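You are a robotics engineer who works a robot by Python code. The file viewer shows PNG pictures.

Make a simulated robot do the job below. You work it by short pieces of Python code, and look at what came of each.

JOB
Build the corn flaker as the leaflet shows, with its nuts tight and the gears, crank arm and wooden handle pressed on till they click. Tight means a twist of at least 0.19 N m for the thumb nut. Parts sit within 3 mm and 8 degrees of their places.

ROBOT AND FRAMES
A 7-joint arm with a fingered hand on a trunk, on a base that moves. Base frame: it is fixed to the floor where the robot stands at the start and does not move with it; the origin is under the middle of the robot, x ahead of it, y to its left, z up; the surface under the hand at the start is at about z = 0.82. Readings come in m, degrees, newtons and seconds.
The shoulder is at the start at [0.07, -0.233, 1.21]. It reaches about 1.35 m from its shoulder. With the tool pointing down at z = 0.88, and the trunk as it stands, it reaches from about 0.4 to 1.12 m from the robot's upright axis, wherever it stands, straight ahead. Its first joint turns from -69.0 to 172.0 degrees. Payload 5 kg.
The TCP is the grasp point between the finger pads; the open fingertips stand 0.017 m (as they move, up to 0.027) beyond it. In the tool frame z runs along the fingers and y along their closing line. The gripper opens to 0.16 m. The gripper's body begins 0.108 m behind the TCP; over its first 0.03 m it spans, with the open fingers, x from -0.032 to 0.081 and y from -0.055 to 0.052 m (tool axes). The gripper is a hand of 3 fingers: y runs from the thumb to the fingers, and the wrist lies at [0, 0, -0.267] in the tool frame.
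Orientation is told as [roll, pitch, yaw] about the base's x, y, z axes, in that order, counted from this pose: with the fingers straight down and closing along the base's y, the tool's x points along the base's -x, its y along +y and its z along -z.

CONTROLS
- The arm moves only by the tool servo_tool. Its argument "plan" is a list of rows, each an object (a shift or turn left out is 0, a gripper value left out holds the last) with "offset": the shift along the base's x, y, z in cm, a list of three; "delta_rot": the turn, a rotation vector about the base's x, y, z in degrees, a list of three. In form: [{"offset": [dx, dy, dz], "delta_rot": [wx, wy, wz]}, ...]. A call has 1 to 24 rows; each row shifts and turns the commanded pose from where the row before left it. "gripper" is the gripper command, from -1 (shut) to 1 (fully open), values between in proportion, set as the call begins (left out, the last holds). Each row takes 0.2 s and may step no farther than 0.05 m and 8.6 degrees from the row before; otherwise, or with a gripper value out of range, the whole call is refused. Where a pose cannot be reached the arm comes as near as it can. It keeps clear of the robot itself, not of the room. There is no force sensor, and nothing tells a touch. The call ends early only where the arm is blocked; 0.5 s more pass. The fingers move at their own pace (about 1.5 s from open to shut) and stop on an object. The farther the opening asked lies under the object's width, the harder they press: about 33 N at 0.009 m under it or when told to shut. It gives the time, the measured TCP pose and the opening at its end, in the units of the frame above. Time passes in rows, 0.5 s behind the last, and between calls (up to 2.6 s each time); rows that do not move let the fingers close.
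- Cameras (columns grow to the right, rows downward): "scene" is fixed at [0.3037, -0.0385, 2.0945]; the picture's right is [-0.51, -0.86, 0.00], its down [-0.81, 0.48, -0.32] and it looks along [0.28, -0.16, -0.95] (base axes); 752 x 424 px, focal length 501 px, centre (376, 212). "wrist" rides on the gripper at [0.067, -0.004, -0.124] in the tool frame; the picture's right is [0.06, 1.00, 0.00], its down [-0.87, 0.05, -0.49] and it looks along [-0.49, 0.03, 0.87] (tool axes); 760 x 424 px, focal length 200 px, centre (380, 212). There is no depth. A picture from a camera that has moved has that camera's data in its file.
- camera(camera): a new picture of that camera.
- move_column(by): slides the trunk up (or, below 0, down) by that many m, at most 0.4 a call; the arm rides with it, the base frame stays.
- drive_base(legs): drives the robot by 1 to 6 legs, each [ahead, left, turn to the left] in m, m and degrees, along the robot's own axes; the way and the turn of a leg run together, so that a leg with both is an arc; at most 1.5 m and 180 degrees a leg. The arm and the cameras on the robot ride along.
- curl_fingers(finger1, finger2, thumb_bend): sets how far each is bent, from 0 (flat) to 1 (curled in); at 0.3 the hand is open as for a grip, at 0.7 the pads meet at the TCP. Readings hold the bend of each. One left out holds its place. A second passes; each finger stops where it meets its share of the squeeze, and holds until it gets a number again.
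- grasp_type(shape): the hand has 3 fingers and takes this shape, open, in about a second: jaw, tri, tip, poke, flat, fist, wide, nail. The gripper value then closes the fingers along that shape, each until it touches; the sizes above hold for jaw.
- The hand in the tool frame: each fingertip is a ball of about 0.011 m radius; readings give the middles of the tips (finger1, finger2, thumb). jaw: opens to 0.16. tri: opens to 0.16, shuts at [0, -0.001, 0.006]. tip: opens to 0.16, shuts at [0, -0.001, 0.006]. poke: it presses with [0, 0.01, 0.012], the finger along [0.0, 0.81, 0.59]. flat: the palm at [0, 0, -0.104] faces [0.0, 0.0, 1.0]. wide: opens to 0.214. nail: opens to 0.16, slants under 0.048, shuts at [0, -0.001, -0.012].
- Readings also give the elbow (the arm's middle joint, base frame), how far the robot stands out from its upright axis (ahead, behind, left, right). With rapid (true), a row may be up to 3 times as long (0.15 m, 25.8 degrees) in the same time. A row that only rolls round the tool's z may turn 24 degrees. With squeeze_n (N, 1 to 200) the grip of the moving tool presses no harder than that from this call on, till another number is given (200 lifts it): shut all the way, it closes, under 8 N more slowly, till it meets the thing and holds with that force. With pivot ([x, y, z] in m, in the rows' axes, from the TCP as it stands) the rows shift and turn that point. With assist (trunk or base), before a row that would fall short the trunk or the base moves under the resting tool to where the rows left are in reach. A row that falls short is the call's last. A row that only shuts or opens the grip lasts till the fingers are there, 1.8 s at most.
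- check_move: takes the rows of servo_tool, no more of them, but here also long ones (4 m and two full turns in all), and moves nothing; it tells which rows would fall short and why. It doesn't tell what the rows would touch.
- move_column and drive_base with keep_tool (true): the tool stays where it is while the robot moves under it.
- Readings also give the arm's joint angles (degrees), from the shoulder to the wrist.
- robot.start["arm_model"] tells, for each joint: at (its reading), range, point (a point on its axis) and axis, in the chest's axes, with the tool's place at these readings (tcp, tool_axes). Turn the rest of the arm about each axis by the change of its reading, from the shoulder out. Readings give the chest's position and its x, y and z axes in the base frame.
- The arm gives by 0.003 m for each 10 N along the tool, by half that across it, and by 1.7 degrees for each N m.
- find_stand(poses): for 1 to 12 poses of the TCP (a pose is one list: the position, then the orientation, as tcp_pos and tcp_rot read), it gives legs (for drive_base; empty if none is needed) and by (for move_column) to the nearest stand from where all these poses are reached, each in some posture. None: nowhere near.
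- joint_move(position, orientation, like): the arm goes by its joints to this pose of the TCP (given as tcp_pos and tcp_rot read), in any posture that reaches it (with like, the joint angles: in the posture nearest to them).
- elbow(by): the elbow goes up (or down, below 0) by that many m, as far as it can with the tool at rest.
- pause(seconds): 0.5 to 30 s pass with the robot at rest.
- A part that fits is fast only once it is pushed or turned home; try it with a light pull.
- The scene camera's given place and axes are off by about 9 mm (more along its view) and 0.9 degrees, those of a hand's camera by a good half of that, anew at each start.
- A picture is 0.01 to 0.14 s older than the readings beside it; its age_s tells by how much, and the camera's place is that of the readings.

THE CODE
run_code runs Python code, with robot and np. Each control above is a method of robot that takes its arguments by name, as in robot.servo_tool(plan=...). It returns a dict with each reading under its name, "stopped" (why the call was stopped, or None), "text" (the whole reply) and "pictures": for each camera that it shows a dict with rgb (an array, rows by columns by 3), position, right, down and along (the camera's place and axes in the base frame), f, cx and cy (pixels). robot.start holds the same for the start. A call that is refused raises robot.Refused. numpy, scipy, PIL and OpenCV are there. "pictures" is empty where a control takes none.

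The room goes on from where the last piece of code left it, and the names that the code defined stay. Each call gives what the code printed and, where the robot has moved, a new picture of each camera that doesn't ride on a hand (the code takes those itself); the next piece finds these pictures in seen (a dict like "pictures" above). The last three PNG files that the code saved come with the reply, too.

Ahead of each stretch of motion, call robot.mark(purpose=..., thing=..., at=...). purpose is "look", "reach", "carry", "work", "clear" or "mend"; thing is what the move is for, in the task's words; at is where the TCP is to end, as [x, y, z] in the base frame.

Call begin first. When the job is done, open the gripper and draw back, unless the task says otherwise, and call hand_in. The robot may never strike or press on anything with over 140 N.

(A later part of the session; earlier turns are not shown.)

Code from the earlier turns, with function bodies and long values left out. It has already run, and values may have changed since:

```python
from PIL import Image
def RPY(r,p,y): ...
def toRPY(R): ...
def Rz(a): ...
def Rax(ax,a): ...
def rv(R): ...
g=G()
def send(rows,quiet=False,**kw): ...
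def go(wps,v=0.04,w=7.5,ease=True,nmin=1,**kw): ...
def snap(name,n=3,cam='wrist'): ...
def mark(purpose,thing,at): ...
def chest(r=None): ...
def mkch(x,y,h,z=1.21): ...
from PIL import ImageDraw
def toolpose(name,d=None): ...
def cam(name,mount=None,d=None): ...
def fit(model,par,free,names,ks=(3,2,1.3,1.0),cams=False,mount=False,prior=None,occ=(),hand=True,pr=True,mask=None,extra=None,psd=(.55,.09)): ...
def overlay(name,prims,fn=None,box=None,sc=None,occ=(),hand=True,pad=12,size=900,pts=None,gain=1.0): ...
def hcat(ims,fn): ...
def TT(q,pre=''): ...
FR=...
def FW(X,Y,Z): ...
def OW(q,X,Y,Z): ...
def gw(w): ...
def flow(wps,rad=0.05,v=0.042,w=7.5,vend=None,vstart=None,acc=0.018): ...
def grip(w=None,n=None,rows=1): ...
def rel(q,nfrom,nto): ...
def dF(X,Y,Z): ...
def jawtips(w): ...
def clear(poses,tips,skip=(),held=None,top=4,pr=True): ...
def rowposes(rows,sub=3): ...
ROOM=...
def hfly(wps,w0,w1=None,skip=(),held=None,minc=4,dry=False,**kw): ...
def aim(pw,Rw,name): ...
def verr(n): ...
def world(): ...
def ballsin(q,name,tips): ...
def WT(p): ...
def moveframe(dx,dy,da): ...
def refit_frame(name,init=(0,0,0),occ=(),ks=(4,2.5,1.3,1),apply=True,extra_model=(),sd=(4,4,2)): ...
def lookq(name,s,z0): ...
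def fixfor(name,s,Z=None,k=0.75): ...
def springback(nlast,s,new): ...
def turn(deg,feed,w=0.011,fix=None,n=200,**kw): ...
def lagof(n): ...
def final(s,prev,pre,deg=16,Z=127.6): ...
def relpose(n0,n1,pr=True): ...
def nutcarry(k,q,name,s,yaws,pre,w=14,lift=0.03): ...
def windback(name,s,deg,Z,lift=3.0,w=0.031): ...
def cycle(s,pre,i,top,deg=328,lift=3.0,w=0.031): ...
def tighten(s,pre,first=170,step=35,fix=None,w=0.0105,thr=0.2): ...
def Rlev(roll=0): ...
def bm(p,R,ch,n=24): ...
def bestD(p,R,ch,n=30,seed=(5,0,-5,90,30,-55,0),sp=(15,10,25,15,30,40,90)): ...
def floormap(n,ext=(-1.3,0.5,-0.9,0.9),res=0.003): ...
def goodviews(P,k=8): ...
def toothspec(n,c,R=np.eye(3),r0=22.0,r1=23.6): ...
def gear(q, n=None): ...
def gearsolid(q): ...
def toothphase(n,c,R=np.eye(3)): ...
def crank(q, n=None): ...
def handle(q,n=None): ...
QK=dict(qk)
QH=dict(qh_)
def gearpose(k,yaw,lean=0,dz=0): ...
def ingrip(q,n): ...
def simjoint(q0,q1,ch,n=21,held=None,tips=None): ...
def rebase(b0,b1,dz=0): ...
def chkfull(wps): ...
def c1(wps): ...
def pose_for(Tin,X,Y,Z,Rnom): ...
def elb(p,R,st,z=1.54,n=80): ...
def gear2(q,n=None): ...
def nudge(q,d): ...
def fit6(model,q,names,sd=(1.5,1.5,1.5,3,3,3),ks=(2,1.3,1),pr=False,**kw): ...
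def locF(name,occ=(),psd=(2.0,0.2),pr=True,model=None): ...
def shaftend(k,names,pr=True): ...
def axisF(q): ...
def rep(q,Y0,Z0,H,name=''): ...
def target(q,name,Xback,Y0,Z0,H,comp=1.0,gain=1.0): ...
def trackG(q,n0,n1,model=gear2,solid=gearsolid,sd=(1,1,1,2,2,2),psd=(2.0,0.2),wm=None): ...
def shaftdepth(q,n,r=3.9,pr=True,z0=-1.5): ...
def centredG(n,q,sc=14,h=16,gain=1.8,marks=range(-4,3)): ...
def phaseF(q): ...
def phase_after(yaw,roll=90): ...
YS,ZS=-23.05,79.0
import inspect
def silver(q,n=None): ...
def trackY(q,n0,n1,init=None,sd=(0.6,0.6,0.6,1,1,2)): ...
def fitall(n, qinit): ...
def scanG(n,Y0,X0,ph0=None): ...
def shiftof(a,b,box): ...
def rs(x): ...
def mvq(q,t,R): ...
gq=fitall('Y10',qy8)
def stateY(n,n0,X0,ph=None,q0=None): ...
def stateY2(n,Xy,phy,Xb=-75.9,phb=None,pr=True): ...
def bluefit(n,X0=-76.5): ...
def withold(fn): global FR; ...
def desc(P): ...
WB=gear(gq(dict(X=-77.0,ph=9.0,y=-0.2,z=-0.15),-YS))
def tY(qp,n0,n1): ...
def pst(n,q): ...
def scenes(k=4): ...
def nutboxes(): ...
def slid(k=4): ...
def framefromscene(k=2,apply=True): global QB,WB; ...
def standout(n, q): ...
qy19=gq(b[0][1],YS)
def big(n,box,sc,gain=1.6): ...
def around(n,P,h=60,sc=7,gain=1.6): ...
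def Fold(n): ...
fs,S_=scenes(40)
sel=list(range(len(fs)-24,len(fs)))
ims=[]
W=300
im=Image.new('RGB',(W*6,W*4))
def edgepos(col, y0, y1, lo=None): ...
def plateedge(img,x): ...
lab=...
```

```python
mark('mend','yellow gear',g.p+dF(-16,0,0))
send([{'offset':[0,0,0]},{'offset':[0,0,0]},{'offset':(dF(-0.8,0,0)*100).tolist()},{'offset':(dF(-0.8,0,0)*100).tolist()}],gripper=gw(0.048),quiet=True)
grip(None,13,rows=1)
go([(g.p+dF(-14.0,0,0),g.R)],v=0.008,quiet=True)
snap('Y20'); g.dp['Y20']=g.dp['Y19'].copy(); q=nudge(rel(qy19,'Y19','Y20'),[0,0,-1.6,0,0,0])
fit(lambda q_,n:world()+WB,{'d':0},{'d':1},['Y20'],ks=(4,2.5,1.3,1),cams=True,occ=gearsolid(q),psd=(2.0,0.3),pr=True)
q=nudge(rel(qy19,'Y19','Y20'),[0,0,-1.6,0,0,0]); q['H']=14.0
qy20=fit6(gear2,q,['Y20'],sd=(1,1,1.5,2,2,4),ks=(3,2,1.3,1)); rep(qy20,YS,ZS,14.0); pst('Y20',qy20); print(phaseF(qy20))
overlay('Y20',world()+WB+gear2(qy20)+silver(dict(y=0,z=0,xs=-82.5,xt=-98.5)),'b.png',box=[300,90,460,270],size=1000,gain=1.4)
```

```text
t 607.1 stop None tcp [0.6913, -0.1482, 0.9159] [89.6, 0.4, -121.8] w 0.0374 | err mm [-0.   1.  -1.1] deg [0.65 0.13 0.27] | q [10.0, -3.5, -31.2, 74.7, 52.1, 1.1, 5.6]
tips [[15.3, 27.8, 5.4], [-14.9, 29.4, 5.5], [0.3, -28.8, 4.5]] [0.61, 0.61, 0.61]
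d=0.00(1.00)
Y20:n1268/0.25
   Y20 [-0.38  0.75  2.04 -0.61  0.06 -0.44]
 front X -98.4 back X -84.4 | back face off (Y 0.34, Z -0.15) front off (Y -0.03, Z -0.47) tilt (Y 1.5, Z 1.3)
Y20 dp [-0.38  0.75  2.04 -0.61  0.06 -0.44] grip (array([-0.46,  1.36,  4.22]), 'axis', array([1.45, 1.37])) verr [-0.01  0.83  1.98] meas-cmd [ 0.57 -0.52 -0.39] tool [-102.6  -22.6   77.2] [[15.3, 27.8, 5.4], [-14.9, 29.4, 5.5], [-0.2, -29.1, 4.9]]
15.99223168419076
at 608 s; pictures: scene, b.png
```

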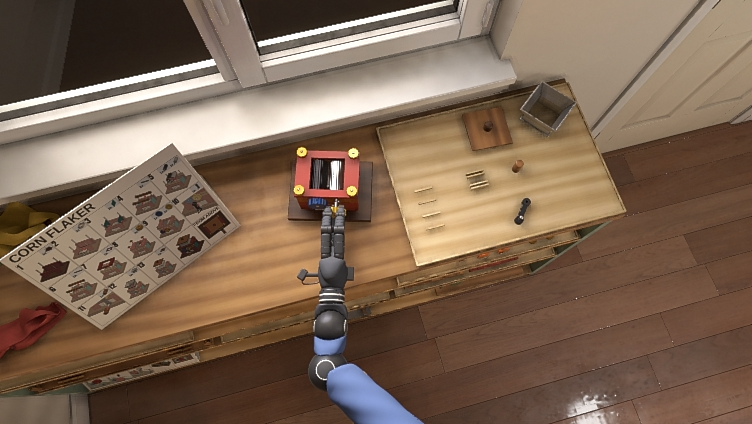

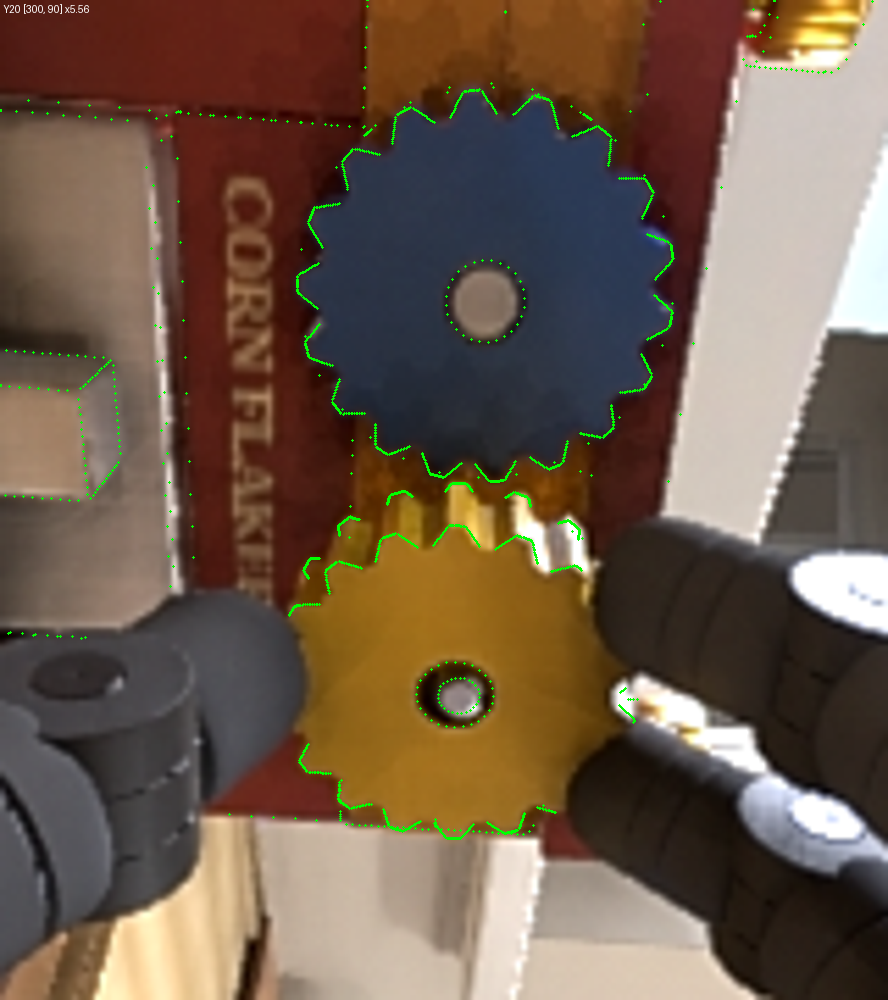

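```python
p1,R1=target(qy20,'Y20',-83.5,YS-0.15,ZS-0.2,14.0,comp=0.5)
p2=p1+dF(15.5,0,0)
mark('mend','yellow gear',p2+dF(10,0,0))
go([(p1,R1),(p2,R1)],v=0.007,w=2,quiet=True)
qy21=tY(qy20,'Y20','Y21')
Xf=axisF(qy21)[0][0]; v=verr('Y21')[0]; print(Xf,v)
assert -84<Xf<-79.5 and v[0]>-1.2
c=axisF(qy21)[0]
pe=g.p+dF(-76.8-Xf+5.0,0,np.clip(ZS-0.1-c[2],-0.6,0.6))
go([(pe,g.R)],v=0.004,quiet=True)
def stY(n,n0,X0):
    snap(n); g.dp[n]=g.dp[n0].copy()
    qq=gq(dict(X=np.mean(X0),ph=6.5,y=0,z=0),YS)
    fit(lambda q_,n:world()+WB,{'d':0},{'d':1},[n],ks=(4,2.5,1.3,1),cams=True,occ=gearsolid(qq),psd=(2.0,0.3),pr=False)
    b=scanG(n,YS,X0); q=gq(b[0][1],YS); pst(n,q); s=standout(n,q); print('standout',s[1],s[2],{k:round(float(v),2) for k,v in s[3].items()},'tip X %.1f'%(s[3]['X']-s[1])); return q
qy22=stY('Y22','Y21',[-76,-78])
hcat([centredG('Y22',qy22,sc=14,h=28,marks=[0])],'a.png')
```

```text
front X -81.8 back X -68.5 | back face off (Y -0.41, Z -0.05) front off (Y -0.63, Z -0.19) tilt (Y 0.9, Z 0.6)
Y21 dp [-0.37  0.13  2.24 -0.68 -0.09 -0.14] grip (array([-0.37,  1.28,  4.2 ]), 'axis', array([1.45, 1.21])) verr [0.2  0.43 2.21] meas-cmd [ 0.3   0.08 -1.35] tool [-86.  -23.3  77.6] ph 16.2 [[15.3, 27.8, 5.4], [-14.9, 29.4, 5.5], [-0.2, -29.1, 4.9]]
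-81.82464437595078 [0.2  0.43 2.21]
Y22 dp [-0.25 -0.46  0.79 -0.56 -0.06 -0.23] grip (array([-0.63,  1.1 ,  3.63]), 'axis', array([0.43, 0.61])) verr [-3.41  1.17  2.76] meas-cmd [-4.52  1.95  2.56] tool [-79.6 -22.5  78.2] [[15.3, 27.8, 5.4], [-15.3, 28.2, 6.2], [-0.2, -29.1, 4.9]]
standout 19.3 0.2 {'X': -75.92, 'y': -0.21, 'z': 0.3, 'ph': 3.86} tip X -95.2
at 610 s; pictures: scene, a.png
```

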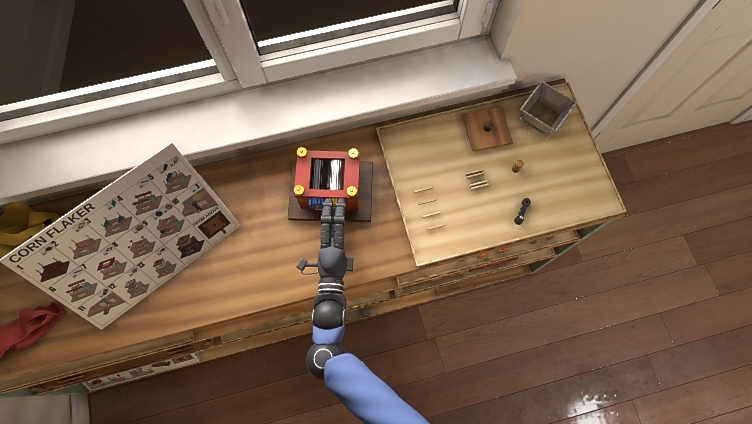

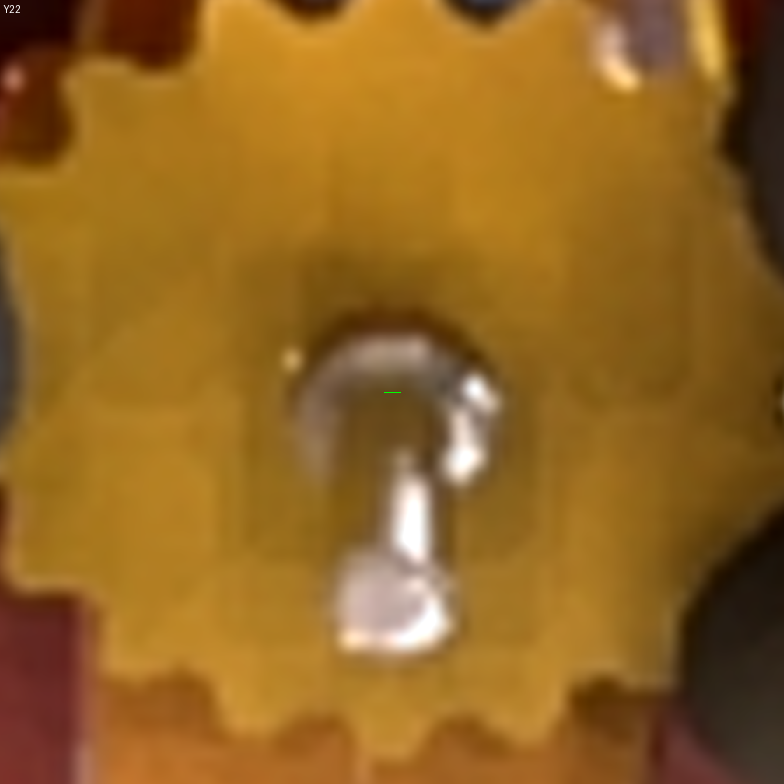

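```python
mark('work','yellow gear',g.p+dF(-6,0,0))
go([(g.p+dF(-6.0,0,0),g.R)],v=0.002,quiet=True)
qy23=stY('Y23','Y22',[-77.5,-79.5])
hcat([centredG('Y22',qy22,sc=14,h=28,marks=[0]),centredG('Y23',qy23,sc=14,h=28,marks=[0])],'a.png')
```

```text
Y23 dp [ 0.12 -0.55  1.24 -0.62 -0.06 -0.19] grip (array([1.57, 1.43, 3.51]), 'axis', array([0.45, 0.62])) verr [ 0.69 -1.13  2.47] meas-cmd [ 0.63 -0.83  1.56] tool [-81.5 -24.8  77.9] [[14.6, 25.0, 6.1], [-15.0, 24.3, 5.9], [-0.2, -26.0, 4.7]]
standout 19.5 0.2 {'X': -77.9, 'y': -0.34, 'z': 0.37, 'ph': 8.4} tip X -97.4
at 611 s; pictures: scene, a.png
```

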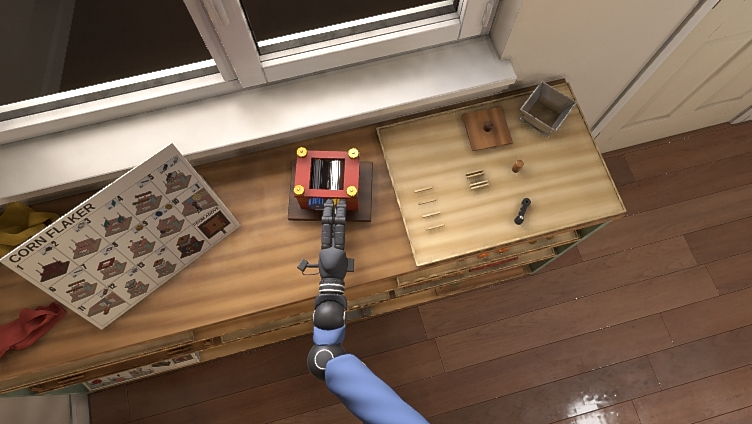

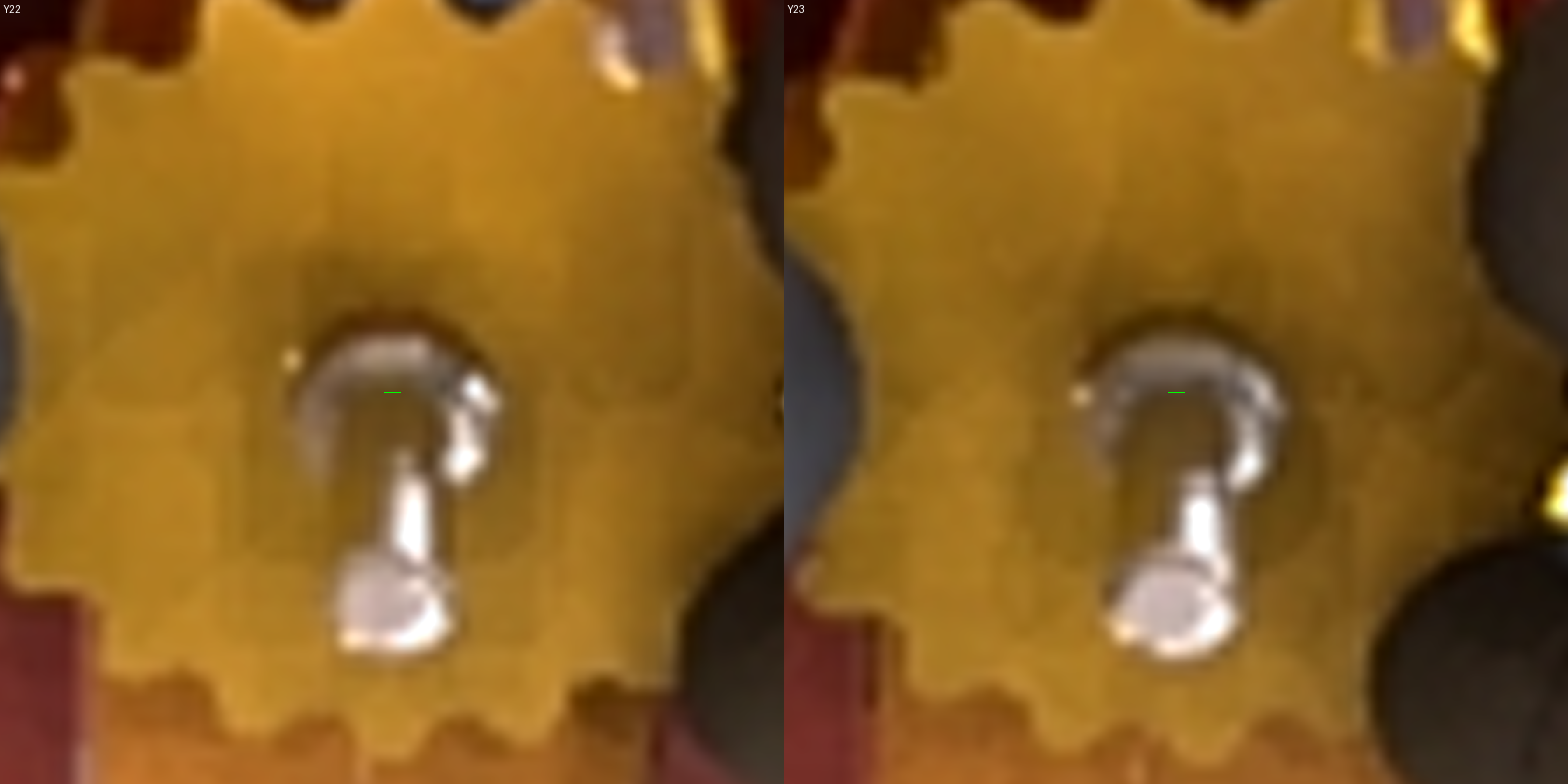

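```python
go([(g.p+dF(-2.1,-1.2,0),g.R)],v=0.001,quiet=True)
qy24=stY('Y24','Y23',[-78.5,-80.5])
hcat([centredG('Y23',qy23,sc=14,h=28,marks=[0]),centredG('Y24',qy24,sc=14,h=28,marks=[0])],'a.png')
```

```text
Y24 dp [-0.14 -0.04  2.36 -0.62  0.03 -0.27] grip (array([1.68, 1.38, 3.81]), 'axis', array([0.46, 0.76])) verr [1.59 0.02 2.7 ] meas-cmd [ 1.74  0.81 -0.54] tool [-82.7 -24.9  78.1] [[14.6, 25.0, 6.1], [-15.0, 24.3, 5.9], [-0.2, -26.0, 4.7]]
standout 19.3 0.4 {'X': -78.79, 'y': -0.29, 'z': 0.55, 'ph': 8.33} tip X -98.1
at 612 s; pictures: scene, a.png
```

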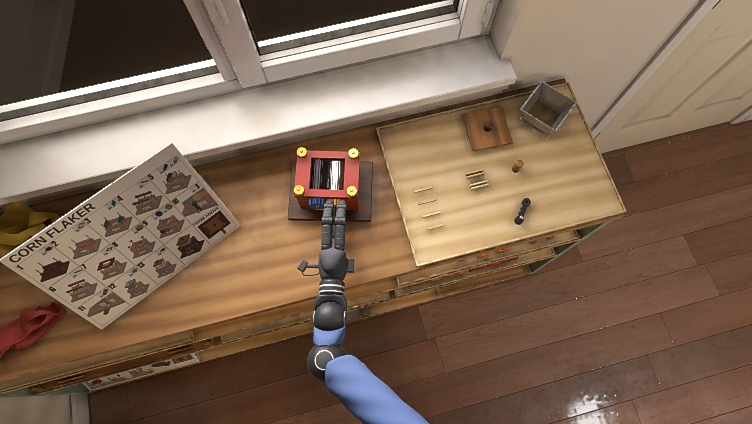

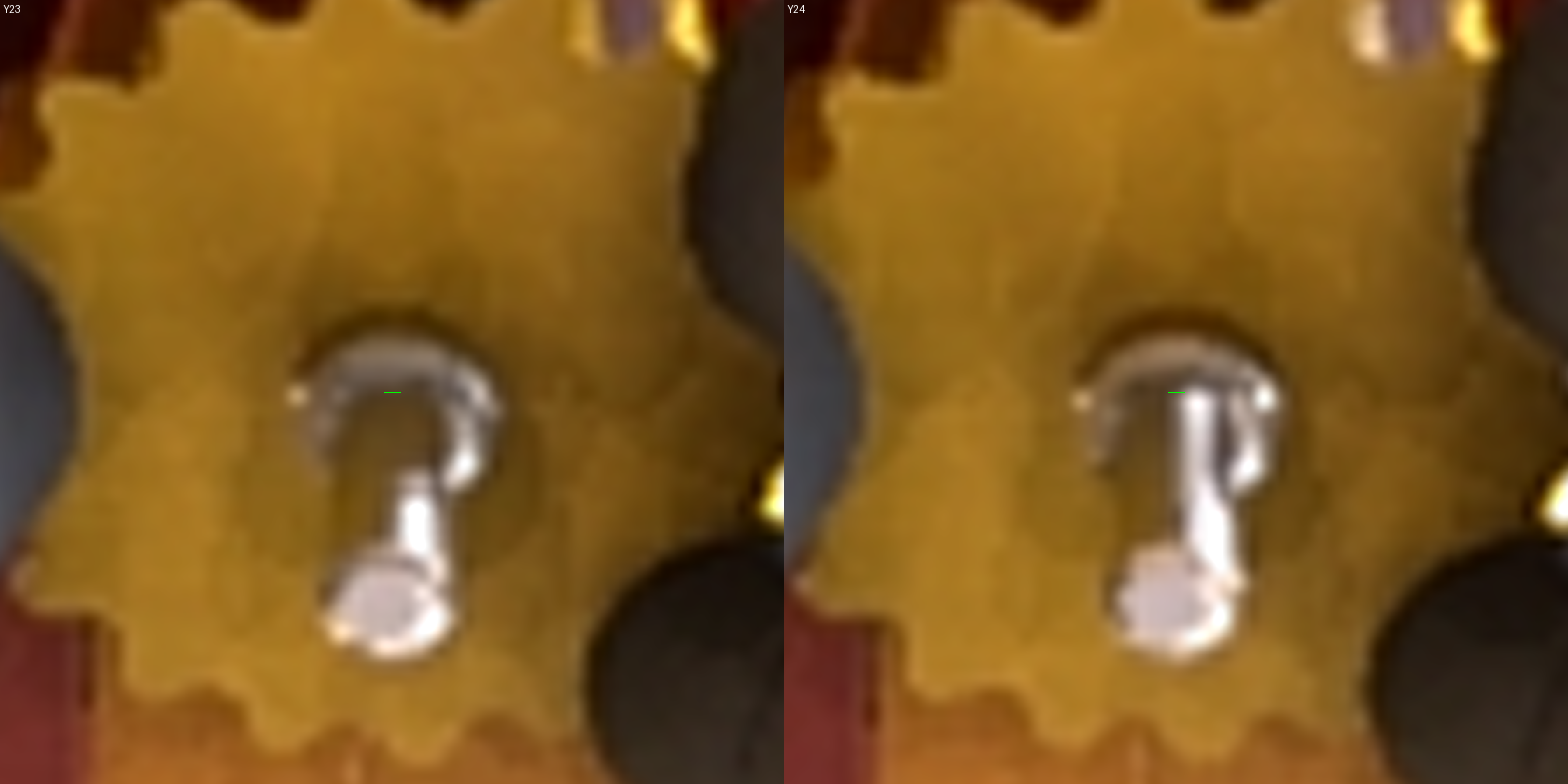

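```python
print(QK,QH)
QY=gq(dict(X=-78.8,ph=8.3,y=0,z=0),YS); QY['H']=14.0
ROOM['GY']=gearsolid(QY); g.placed.append('GY')
print([ (j['range']) for j in robot.start['arm_model']['joints']] if isinstance(robot.start['arm_model'],dict) and 'joints' in robot.start['arm_model'] else robot.start['arm_model'])
for n in ['G1','G2','G3','G4','Y1','Y2','Y3','Y4']:
    p=g.pics[n]; print(n,p['cmd'][0].round(4),np.round(toRPY(p['cmd'][1]),1),'true-cmd',((toolpose(n)[0]-p['cmd'][0])*1000).round(1),rv(toolpose(n)[1]@p['cmd'][1].T).round(2))
```

```text
{'x': np.float64(482.03716319102296), 'y': np.float64(-605.2491325868724), 'z': np.float64(843.0095704206835), 'yaw': np.float64(123.89984970752383), 'L': np.float64(55.019242322893334), 'r1': np.float64(10.676702770708584), 'r2': np.float64(10.652620874923292), 'rh': np.float64(2.8454526896631522), 'H': np.float64(13.379408860429004), 'w': np.float64(12.749922344537271), 'a0': np.float64(1.8018377051265004), 'a1': np.float64(13.45326824012011), 'rp': np.float64(3.9439188484224053), 'hp': np.float64(19.497311194570365)} {'x': np.float64(576.0568600132449), 'y': np.float64(-641.3075859615049), 'z': np.float64(869.435426467673), 'yaw': 0, 'r': np.float64(10.890691901708808), 'H': np.float64(40.5457072438423)}
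{'at': [-19.09, 135.92, 21.31, 111.44, -67.15, 37.19, 45.91], 'range': [[-66.0, 170.0], [-23.0, 147.0], [-147.0, 147.0], [2.0, 144.0], [-84.0, 84.0], [-115.0, 115.0], [-172.0, 172.0]], 'point': [[0.0662, -0.1393, 0.0014], [0.0662, -0.2273, 0.0019], [0.1054, -0.3439, 0.117], [0.2333, -0.6062, 0.3831], [0.5989, -0.4166, 0.2749], [0.6402, -0.4569, 0.2004], [0.6405, -0.4574, 0.1454]], 'axis': [[0.0, -1.0, 0.0049], [-0.946, 0.0016, 0.3241], [0.2328, -0.6923, 0.6831], [-0.1338, 0.6729, 0.7275], [0.5688, -0.549, 0.6124], [0.6959, 0.7181, -0.0026], [0.0053, -0.0087, -0.9999]], 'slides': [False, False, False, False, False, False, False], 'tcp': [0.6416, -0.4592, -0.0663], 'tool_axes': [[-1.0, 0.0002, -0.0053], [0.0002, 1.0, -0.0087], [0.0053, -0.0087, -0.9999]]}
G1 [ 0.7903 -0.4299  0.897 ] [  0.   -2.  -15.8] true-cmd [-1.7  0.2  3.4] [ 0.06  0.26 -0.24]
G2 [ 0.7961 -0.4317  0.8442] [  0.   -2.3 -15.5] true-cmd [-1.4  2.2  3.8] [ 0.13  0.17 -0.5 ]
G3 [ 0.7957 -0.4328  0.8436] [  0.   -2.3 -15.5] true-cmd [-1.3  1.6  3.6] [ 0.36  0.13 -0.56]
G4 [ 0.7877 -0.4308  0.8736] [  0.   -2.3 -15.5] true-cmd [-0.8  0.6  1.8] [ 0.    0.14 -0.51]
Y1 [ 0.5543 -0.4997  0.8635] [ -0.   -0.  -24.5] true-cmd [ 1.1 -0.7  1.8] [-0.2   0.3  -0.46]
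Y2 [ 0.5528 -0.4997  0.8457] [  0.3  -0.2 -24. ] true-cmd [ 1.4 -0.9  1.2] [ 0.15  0.47 -0.39]
Y3 [ 0.5528 -0.4997  0.8457] [  0.3  -0.2 -24. ] true-cmd [-0.1 -1.1  0.8] [ 0.02  0.41 -0.41]
Y4 [ 0.5528 -0.4977  0.8717] [  0.9  -4.2 -24.1] true-cmd [0.6 0.1 0.5] [-0.06  0.34 -0.53]
at 612 s; pictures: none, as the robot has not moved
```

```python
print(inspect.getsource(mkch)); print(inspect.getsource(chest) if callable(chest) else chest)
hub=TT(QK)[0]
for yaw in [145.9,-78.1]:
  for pit in [0,5,10]:
    R=RPY(0,0,yaw); 
    # lean so that the wrist is nearer to the robot
    az=np.arctan2(hub[1]-(-0.12),hub[0]-(-0.15)); ax=np.array([-np.sin(az),np.cos(az),0]); R=Rax(ax,-pit)@R
    m,q,e=bestD(hub+[0,0,0.004],R,chest(g.last) if callable(chest) else None,n=60)
    print(yaw,pit,round(m,1),None if q is None else q.round(0))
for r in [0,22,45]:
    m,q,e=bestD(FW(-100,YS,ZS),Rlev(r),chest(g.last),n=60); print('mount',r,round(m,1),q.round(0))
for r,pt in [(0,0),(0,15),(0,30),(0,45)]:
    m,q,e=bestD(FW(-130,YS,24),Rax(dF(0,1000,0),pt)@Rlev(r),chest(g.last),n=60); print('handle',r,pt,round(m,1),None if q is None else q.round(0))
```

```text
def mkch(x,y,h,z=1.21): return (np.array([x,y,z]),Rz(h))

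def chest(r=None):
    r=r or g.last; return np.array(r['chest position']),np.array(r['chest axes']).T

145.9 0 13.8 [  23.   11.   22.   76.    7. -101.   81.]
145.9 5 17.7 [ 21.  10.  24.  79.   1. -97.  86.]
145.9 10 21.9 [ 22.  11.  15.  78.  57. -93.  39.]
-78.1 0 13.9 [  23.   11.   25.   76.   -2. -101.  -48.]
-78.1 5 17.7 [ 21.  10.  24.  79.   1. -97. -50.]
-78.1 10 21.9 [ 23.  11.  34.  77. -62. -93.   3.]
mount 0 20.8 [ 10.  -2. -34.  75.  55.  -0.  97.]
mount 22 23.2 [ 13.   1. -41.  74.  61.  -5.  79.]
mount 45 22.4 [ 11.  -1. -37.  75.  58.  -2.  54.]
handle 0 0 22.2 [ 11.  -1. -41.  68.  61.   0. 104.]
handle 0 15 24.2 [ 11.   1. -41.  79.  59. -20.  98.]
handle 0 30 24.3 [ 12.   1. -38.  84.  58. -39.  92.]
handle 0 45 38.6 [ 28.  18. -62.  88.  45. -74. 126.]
at 612 s; pictures: none, as the robot has not moved
```

```python
def Rgen(az,pit,roll):
    z=np.array([1.0,0,0]); x=np.array([0,0,1.0]); R0_=np.c_[x,np.cross(z,x),z]
    return Rz(az)@Rax([0,1,0],pit)@R0_@Rz(-roll)
azF=FR['yaw']; print(azF, np.abs(Rgen(azF,0,90)-Rlev(90)).max(), toRPY(Rgen(-36,90,1.9)))
RK=RPY(0,0,145.9)
pk=hub-RK@np.array([0,0.003,0.0037])   # true TCP at the grip
hov=pk+[0,0,0.024]
wps=[(g.p+dF(-42,0,0),g.R),(FW(-160,-70,108),Rgen(azF,12,76)),((0.560,-0.42,0.922),Rgen(-36,52,36)),(hov+[0.004,0.012,0.018],Rgen(-36,84,6)),(hov,RK)]
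print(c1(wps))
hfly(wps,0.052,skip=('GY',),dry=True,rad=[0.025,0.08,0.08,0.02,0])
rows=flow(wps,rad=[0.025,0.08,0.08,0.02,0]); clear(rowposes(rows)[2:],jawtips(0.052))
```

```text
-32.27088920106164 0.0 [0.00000000e+00 2.54444375e-14 1.45900000e+02]
every row is in reach
clear: [(np.float64(11.7), 'table', np.int64(0), [0, -66, -58]), (np.float64(12.0), 'plate', np.int64(0), [15, 36, 6]), (np.float64(12.1), 'drawer', np.int64(0), [0, -38, 5]), (np.float64(13.2), 'GB', np.int64(0), [15, 36, 6])]
not moved; rows 20
clear: [(np.float64(11.5), 'GY', np.int64(0), [15, 36, 6]), (np.float64(11.7), 'table', np.int64(0), [0, -66, -58]), (np.float64(20.7), 'GB', np.int64(0), [15, 36, 6]), (np.float64(21.1), 'drawer', np.int64(0), [0, -38, 5])]
at 612 s; pictures: scene
```

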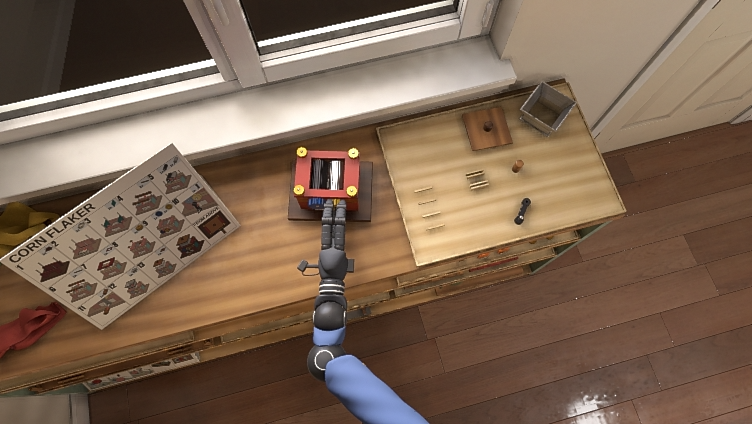

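```python
mark('clear','yellow gear',g.p+dF(-42,0,0))
send([{'offset':[0,0,0]}],gripper=gw(0.054),quiet=True)
print(g.last['fingertips'])
assert min(abs(t[1]) for t in g.last['fingertips'])>0.035
qy25=stY('Y25','Y24',[-78.5])
mark('reach','crank arm',hov)
hfly(wps,0.054,skip=('GY',),rad=[0.025,0.08,0.08,0.02,0])
snap('KA1')
overlay('KA1',crank(QK)+handle(QH),'a.png',box=[260,60,520,330],size=1100,gain=1.2)
```

```text
[[0.015, 0.0376, 0.006], [-0.0154, 0.0363, 0.0062], [-0.0003, -0.0387, 0.0062]]
Y25 dp [ 0.71 -0.35  1.59 -0.5  -0.01 -0.32] grip (array([1.69, 0.79, 4.43]), 'axis', array([0.54, 0.75])) verr [ 0.77 -0.34  2.92] meas-cmd [ 0.21 -0.52  0.46] tool [-83.5 -25.2  78.4] [[15.0, 37.6, 6.0], [-15.4, 36.3, 6.2], [-0.3, -38.7, 6.2]]
standout 19.2 0.4 {'X': -78.85, 'y': -0.77, 'z': 0.08, 'ph': 3.66} tip X -98.1
clear: [(np.float64(11.1), 'table', np.int64(0), [0, -67, -58]), (np.float64(11.6), 'drawer', np.int64(0), [0, -39, 5]), (np.float64(12.1), 'plate', np.int64(0), [15, 37, 6]), (np.float64(13.8), 'GB', np.int64(0), [15, 37, 6])]
t 618.0 stop None tcp [0.4839, -0.6022, 0.8709] [-0.2, -0.1, 145.4] w 0.0539 | err mm [0.2 0.6 0.2] deg [ 0.22 -0.03 -0.5 ] | q [25.1, 20.0, 1.4, 72.6, 62.7, -109.7, 42.4]
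at 618 s; pictures: scene, a.png
```

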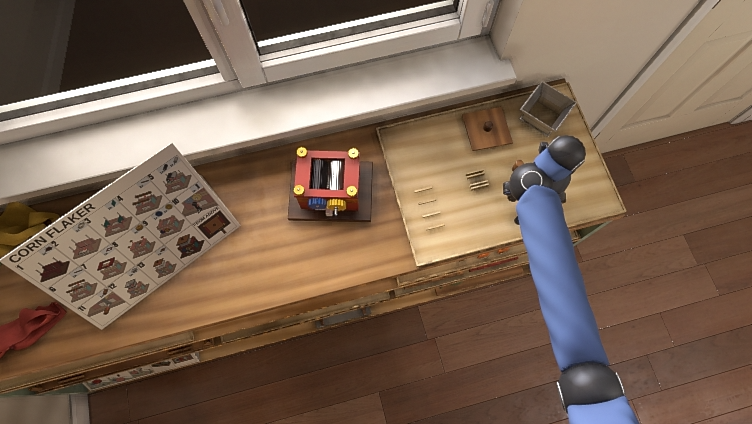

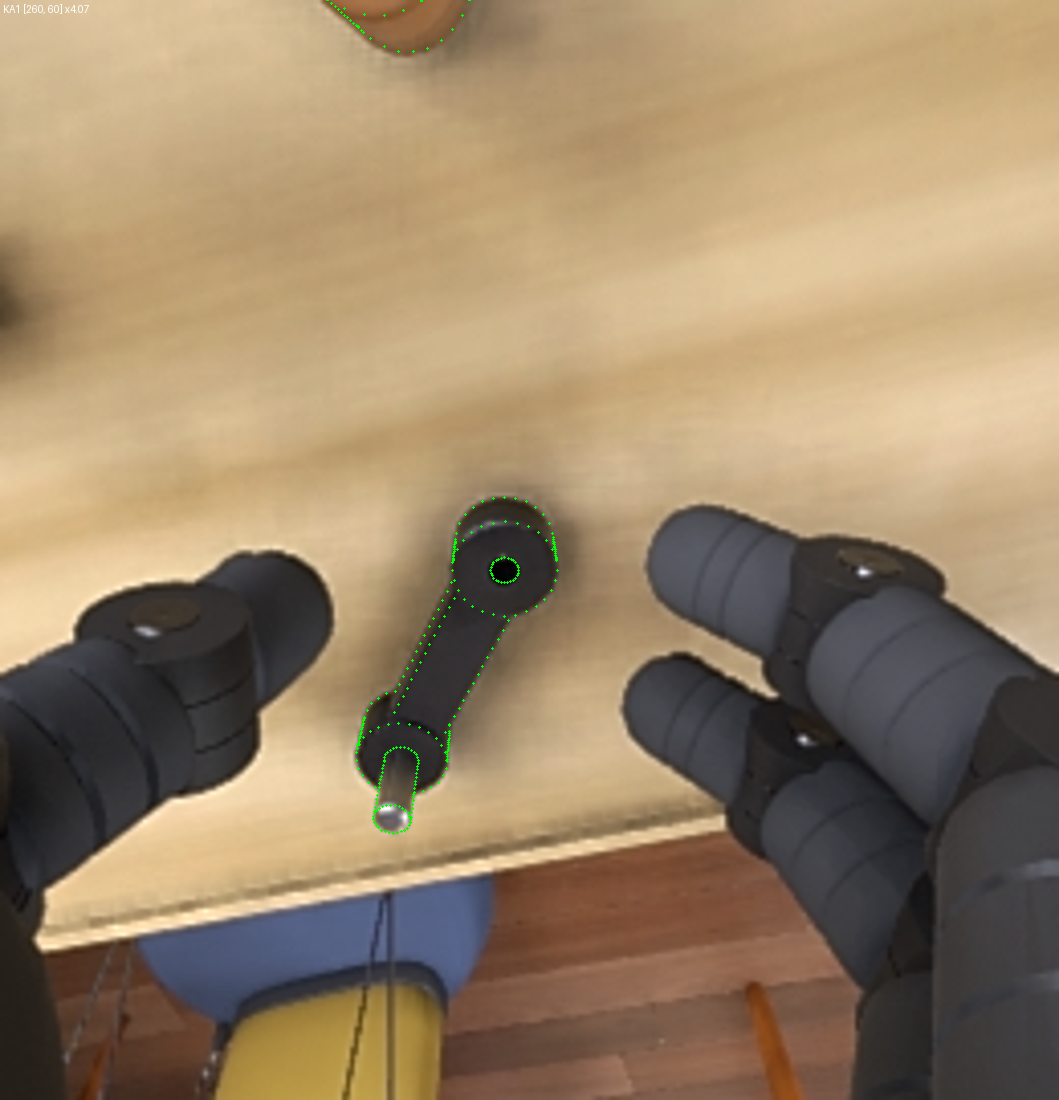

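```python
qk1=fit(crank,QK,dict(x=2,y=2,z=2,yaw=2),['KA1'])
qk1b=fit(crank,qk1,dict(x=2,y=2,z=2,yaw=2,r1=0.3,r2=0.3,H=0.5,rh=0.3,rp=0.3,hp=0.5,w=0.5),['KA1'])
qh1=fit(handle,QH,dict(x=2,y=2,z=2),['KA1'])
print(ingrip(qk1,'KA1'),((toolpose('KA1')[0]-g.p)*1000).round(2),rv(toolpose('KA1')[1]@g.R.T).round(2))
big('KA1',[0,0,760,424],2,1.0).save('a.png')
hcat([around('KA1',OW(qk1,0,0,0),h=22,sc=18,gain=2.5),around('KA1',OW(qk1,55,0,8),h=22,sc=18,gain=2.0)],'b.png')
```

```text
x=482.12(0.20) y=-605.00(0.14) z=842.86(0.39) yaw=124.07(0.13)
KA1:n248/0.22
x=481.90(0.28) y=-604.85(0.19) z=842.51(0.54) yaw=124.02(0.13) r1=10.75(0.09) r2=10.61(0.10) H=13.38(0.34) rh=2.90(0.14) rp=3.84(0.12) hp=19.30(0.31) w=13.54(0.16)
KA1:n260/0.16
x=575.74(0.10) y=-640.66(0.04) z=869.15(0.35)
KA1:n69/0.10
(array([ 0.37,  2.73, 27.89]), 'axis', array([0.13, 0.21])) [-0.36  0.11  0.05] [ 0.24 -0.01 -0.48]
at 618 s; pictures: a.png, b.png
```

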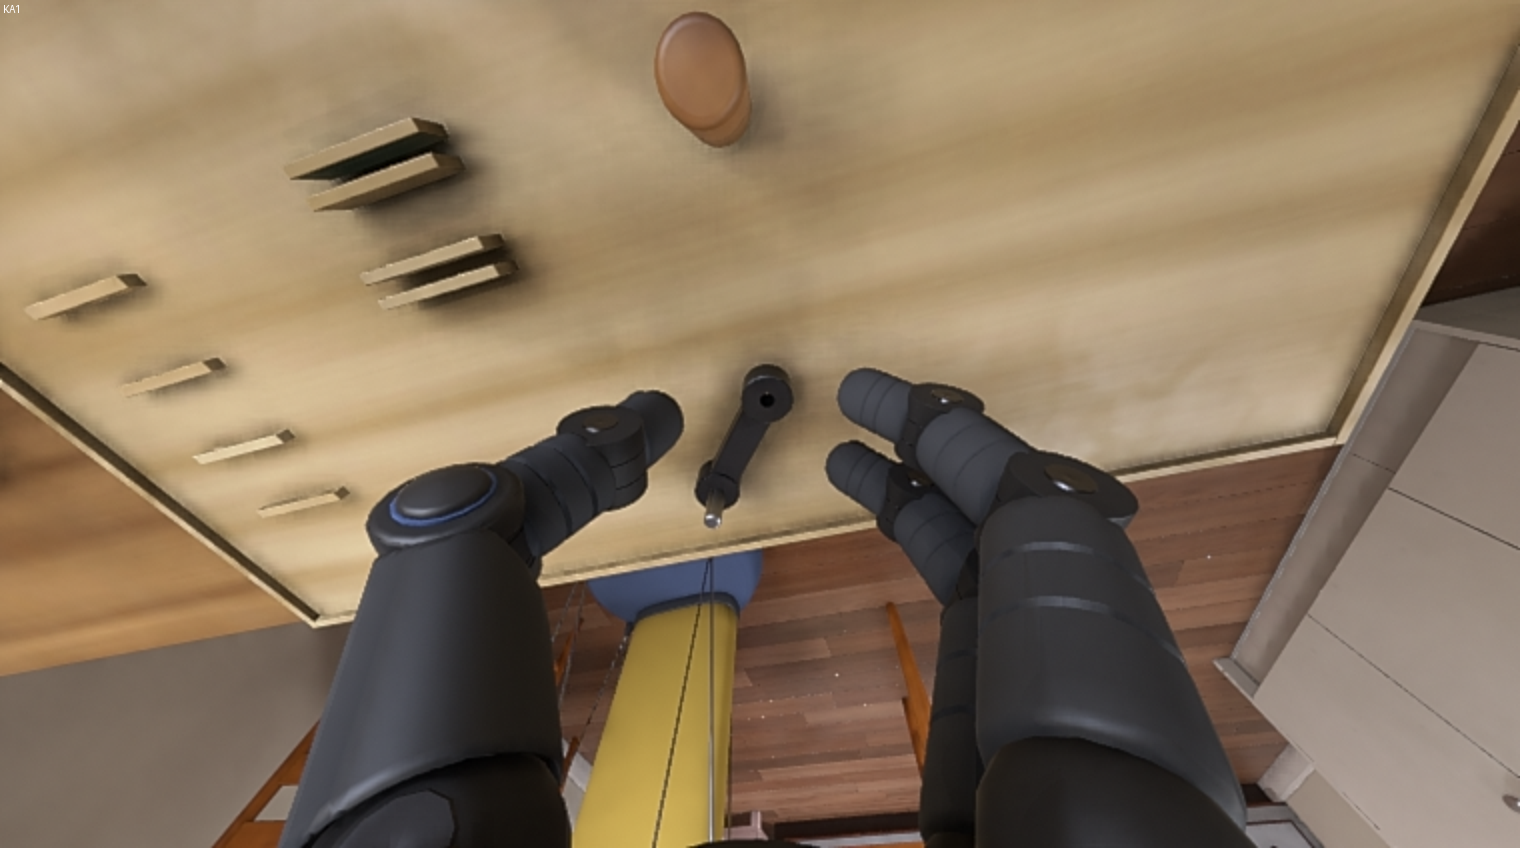

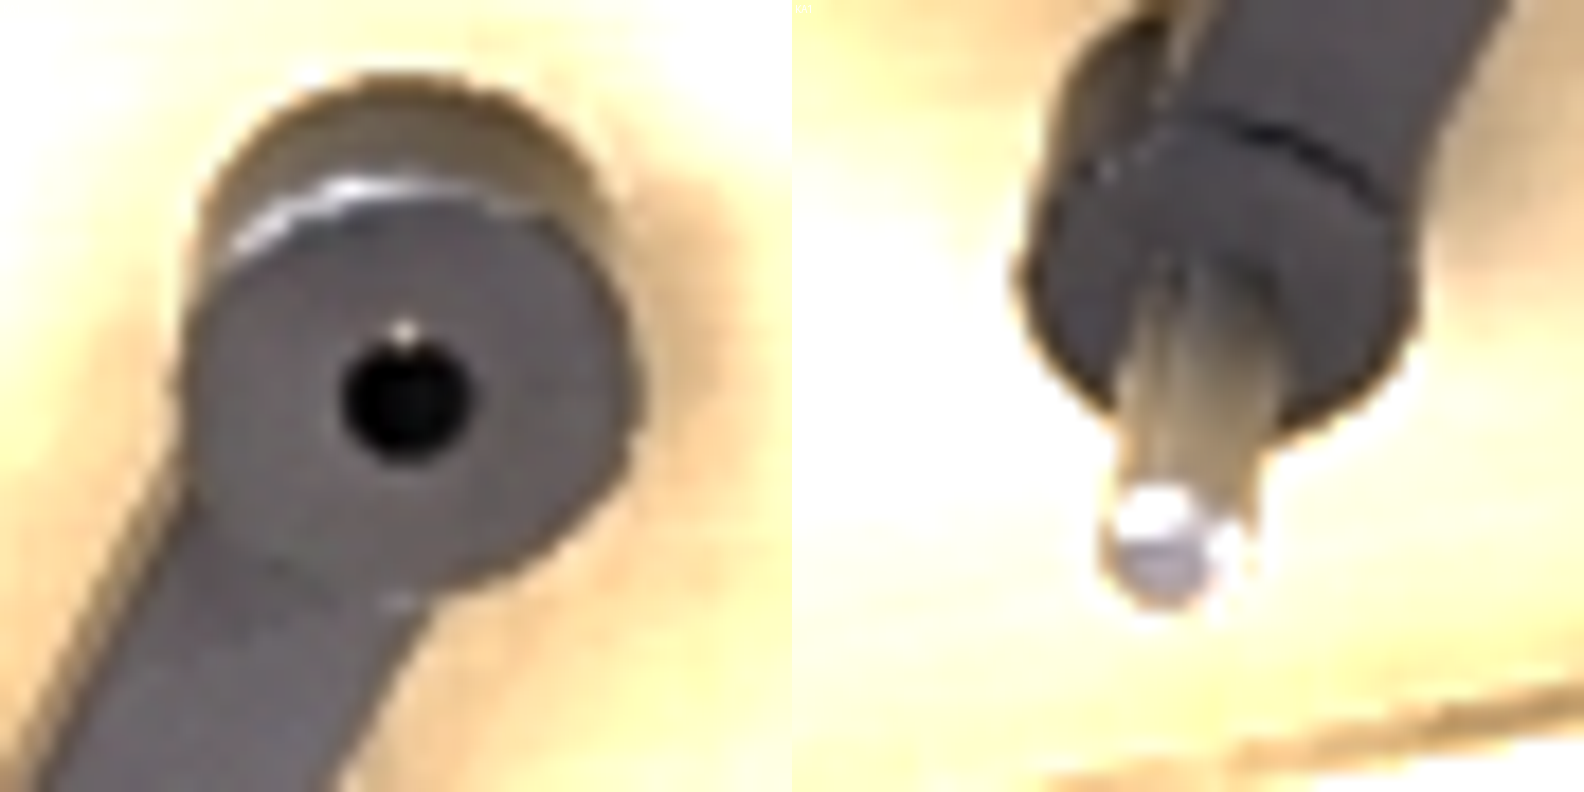

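```python
Rw=RPY(0,0,146.0)@Rax([1,0,0],-1.6)
pw=TT(qk1)[0]-Rw@np.array([0,0.003,0.0033])
low=[(pw+Rw@np.array(t))[2]-0.011 for t in ([0.015,0.017,0.006],[0,-0.022,0.0048])]; print((np.array(low)*1000).round(1), qk1['z']-qk1['H'])
pc,Rc=aim(pw,Rw,'KA1')
mark('reach','crank arm',pw)
go([(pc,Rc)],v=0.012,gripper=gw(0.032),quiet=True)
snap('KA2'); qk2=fit(crank,qk1,dict(x=2,y=2,z=2,yaw=2),['KA2'])
print(ingrip(qk2,'KA2'),ballsin(qk2,'KA2',g.last['fingertips']),g.last['fingertips'])
overlay('KA2',crank(qk2),'a.png',box=[310,150,450,300],size=900,gain=1.4)
```

```text
[829.5 829.7] 829.4763100732868
x=481.45(0.19) y=-605.82(0.14) z=842.52(0.28) yaw=123.72(0.13)
KA2:n246/0.24
(array([-0.2 ,  3.75,  4.65]), 'axis', array([-0.01, -1.56])) [[-21.9, 15.5, -1.0], [4.9, 28.1, -1.0], [10.8, -28.3, 0.3]] [[0.0142, 0.0264, 0.0063], [-0.0154, 0.0279, 0.0063], [0.0005, -0.0265, 0.0035]]
at 619 s; pictures: scene, a.png
```

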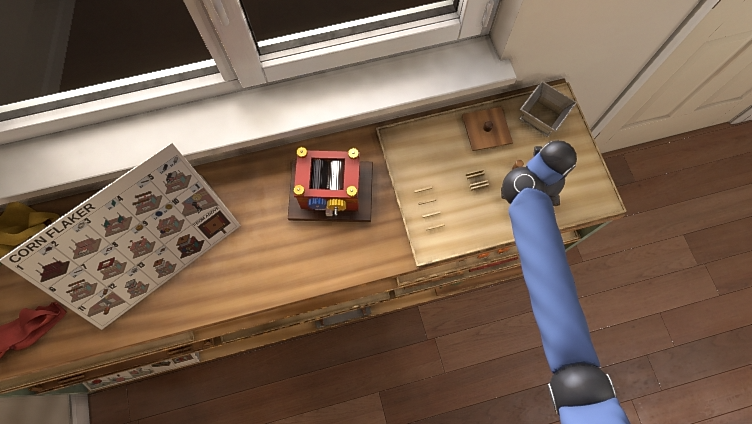

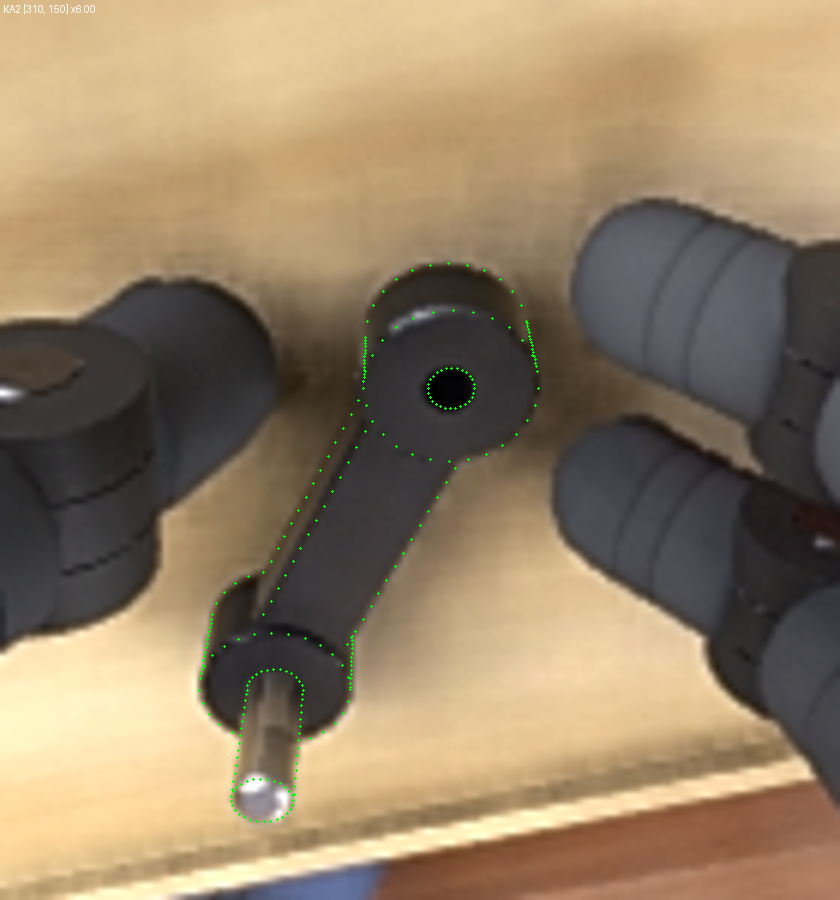

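```python
go([(g.p+[0,0,-0.0012],g.R)],v=0.004,quiet=True)
grip(None,15,rows=3)
snap('KA3'); qk3=fit6(crank,qk2,['KA3'],sd=(2,2,1.5,2,2,4),ks=(3,2,1.3,1))
print(ingrip(qk3,'KA3'),ballsin(qk3,'KA3',g.last['fingertips']),g.last['fingertips'],qk3)
overlay('KA3',crank(qk3),'a.png',box=[310,150,450,300],size=900,gain=1.4)
```

```text
t 621.5 stop None tcp [0.4857, -0.6025, 0.8464] [1.5, 0.1, 146.0] w 0.0114 | err mm [1.5 0.  1.6] deg [ 0.26 -0.16 -0.48] | q [25.4, 18.1, 2.4, 70.1, 62.6, -105.3, 41.2]
tips [[14.9, 12.9, 5.0], [-14.4, 13.5, 5.8], [-0.4, -17.1, 3.4]] [0.69, 0.69, 0.67]
(array([0.01, 2.08, 3.54]), 'axis', array([ 0.54, -2.05])) [[-17.7, 5.0, -1.2], [9.5, 15.8, -1.7], [7.0, -17.8, -0.5]] [[0.0149, 0.0129, 0.005], [-0.0144, 0.0135, 0.0058], [-0.0004, -0.0171, 0.0034]] {'x': np.float64(485.07848482521337), 'y': np.float64(-604.6313784137794), 'z': np.float64(843.3089971789785), 'yaw': np.float64(125.66871908418467), 'L': np.float64(55.019242322893334), 'r1': np.float64(10.676702770708584), 'r2': np.float64(10.652620874923292), 'rh': np.float64(2.8454526896631522), 'H': np.float64(13.379408860429004), 'w': np.float64(12.749922344537271), 'a0': np.float64(1.8018377051265004), 'a1': np.float64(13.45326824012011), 'rp': np.float64(3.9439188484224053), 'hp': np.float64(19.497311194570365), 'roll': np.float64(-0.6900760123501097), 'pitch': np.float64(0.3740501626760327)}
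at 622 s; pictures: scene, a.png
```

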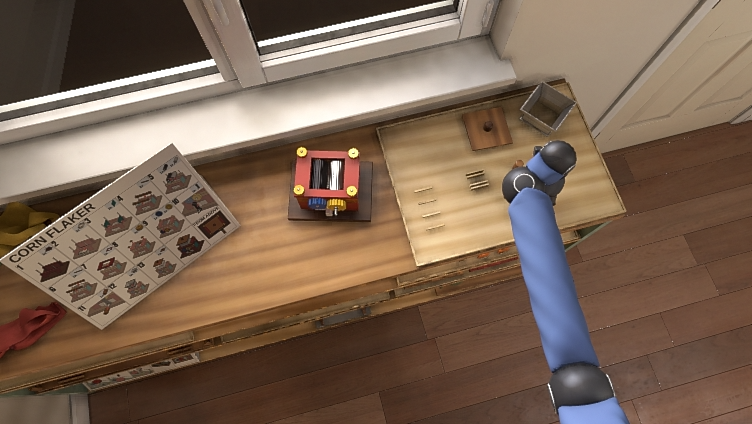

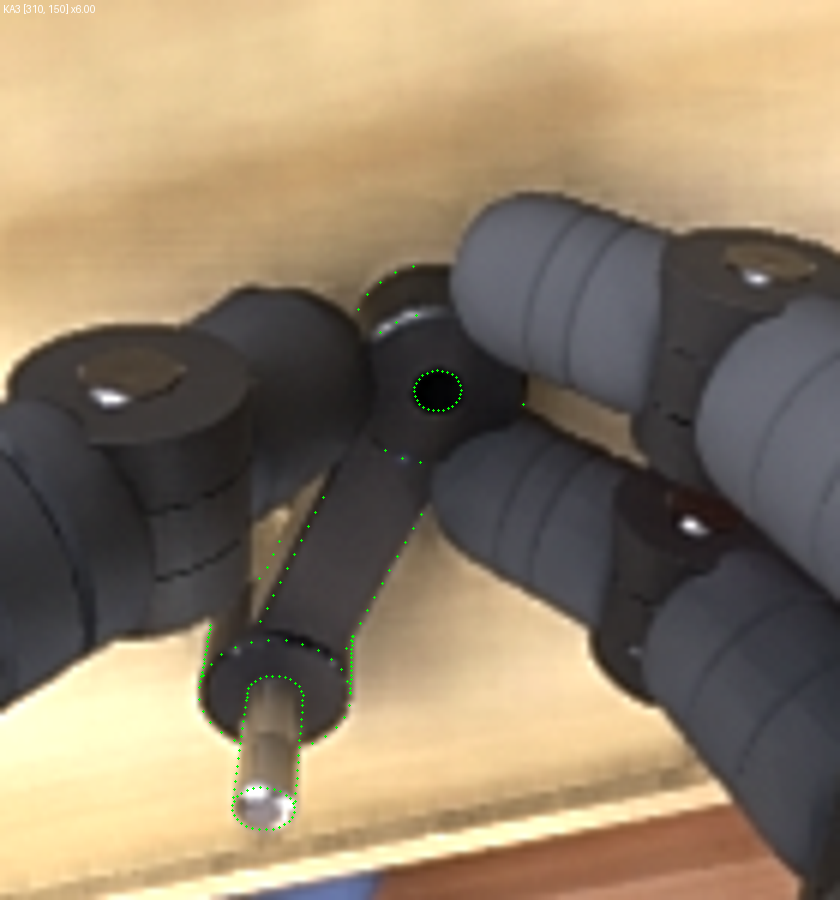

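```python
del ROOM['crank']
mark('carry','crank arm',FW(-118,YS,ZS))
go([(g.p+[0,0.001,0.018],g.R)],v=0.008,quiet=True)
snap('KA4'); qk4=fit6(crank,rel(qk3,'KA3','KA4'),['KA4'],sd=(1.5,1.5,1.5,4,4,4),ks=(4,3,2,1.3,1))
print(ingrip(qk4,'KA4'),ballsin(qk4,'KA4',g.last['fingertips']),g.last['fingertips'])
overlay('KA4',crank(qk4),'a.png',box=[310,150,450,300],size=900,gain=1.4)
```

```text
(array([0.49, 2.13, 2.26]), 'axis', array([ 2.67, -2.92])) [[-17.2, 5.3, -2.9], [10.1, 16.0, -2.3], [7.6, -17.6, -2.1]] [[0.0149, 0.0129, 0.005], [-0.0144, 0.0135, 0.0058], [-0.0004, -0.0171, 0.0034]]
at 623 s; pictures: scene, a.png
```

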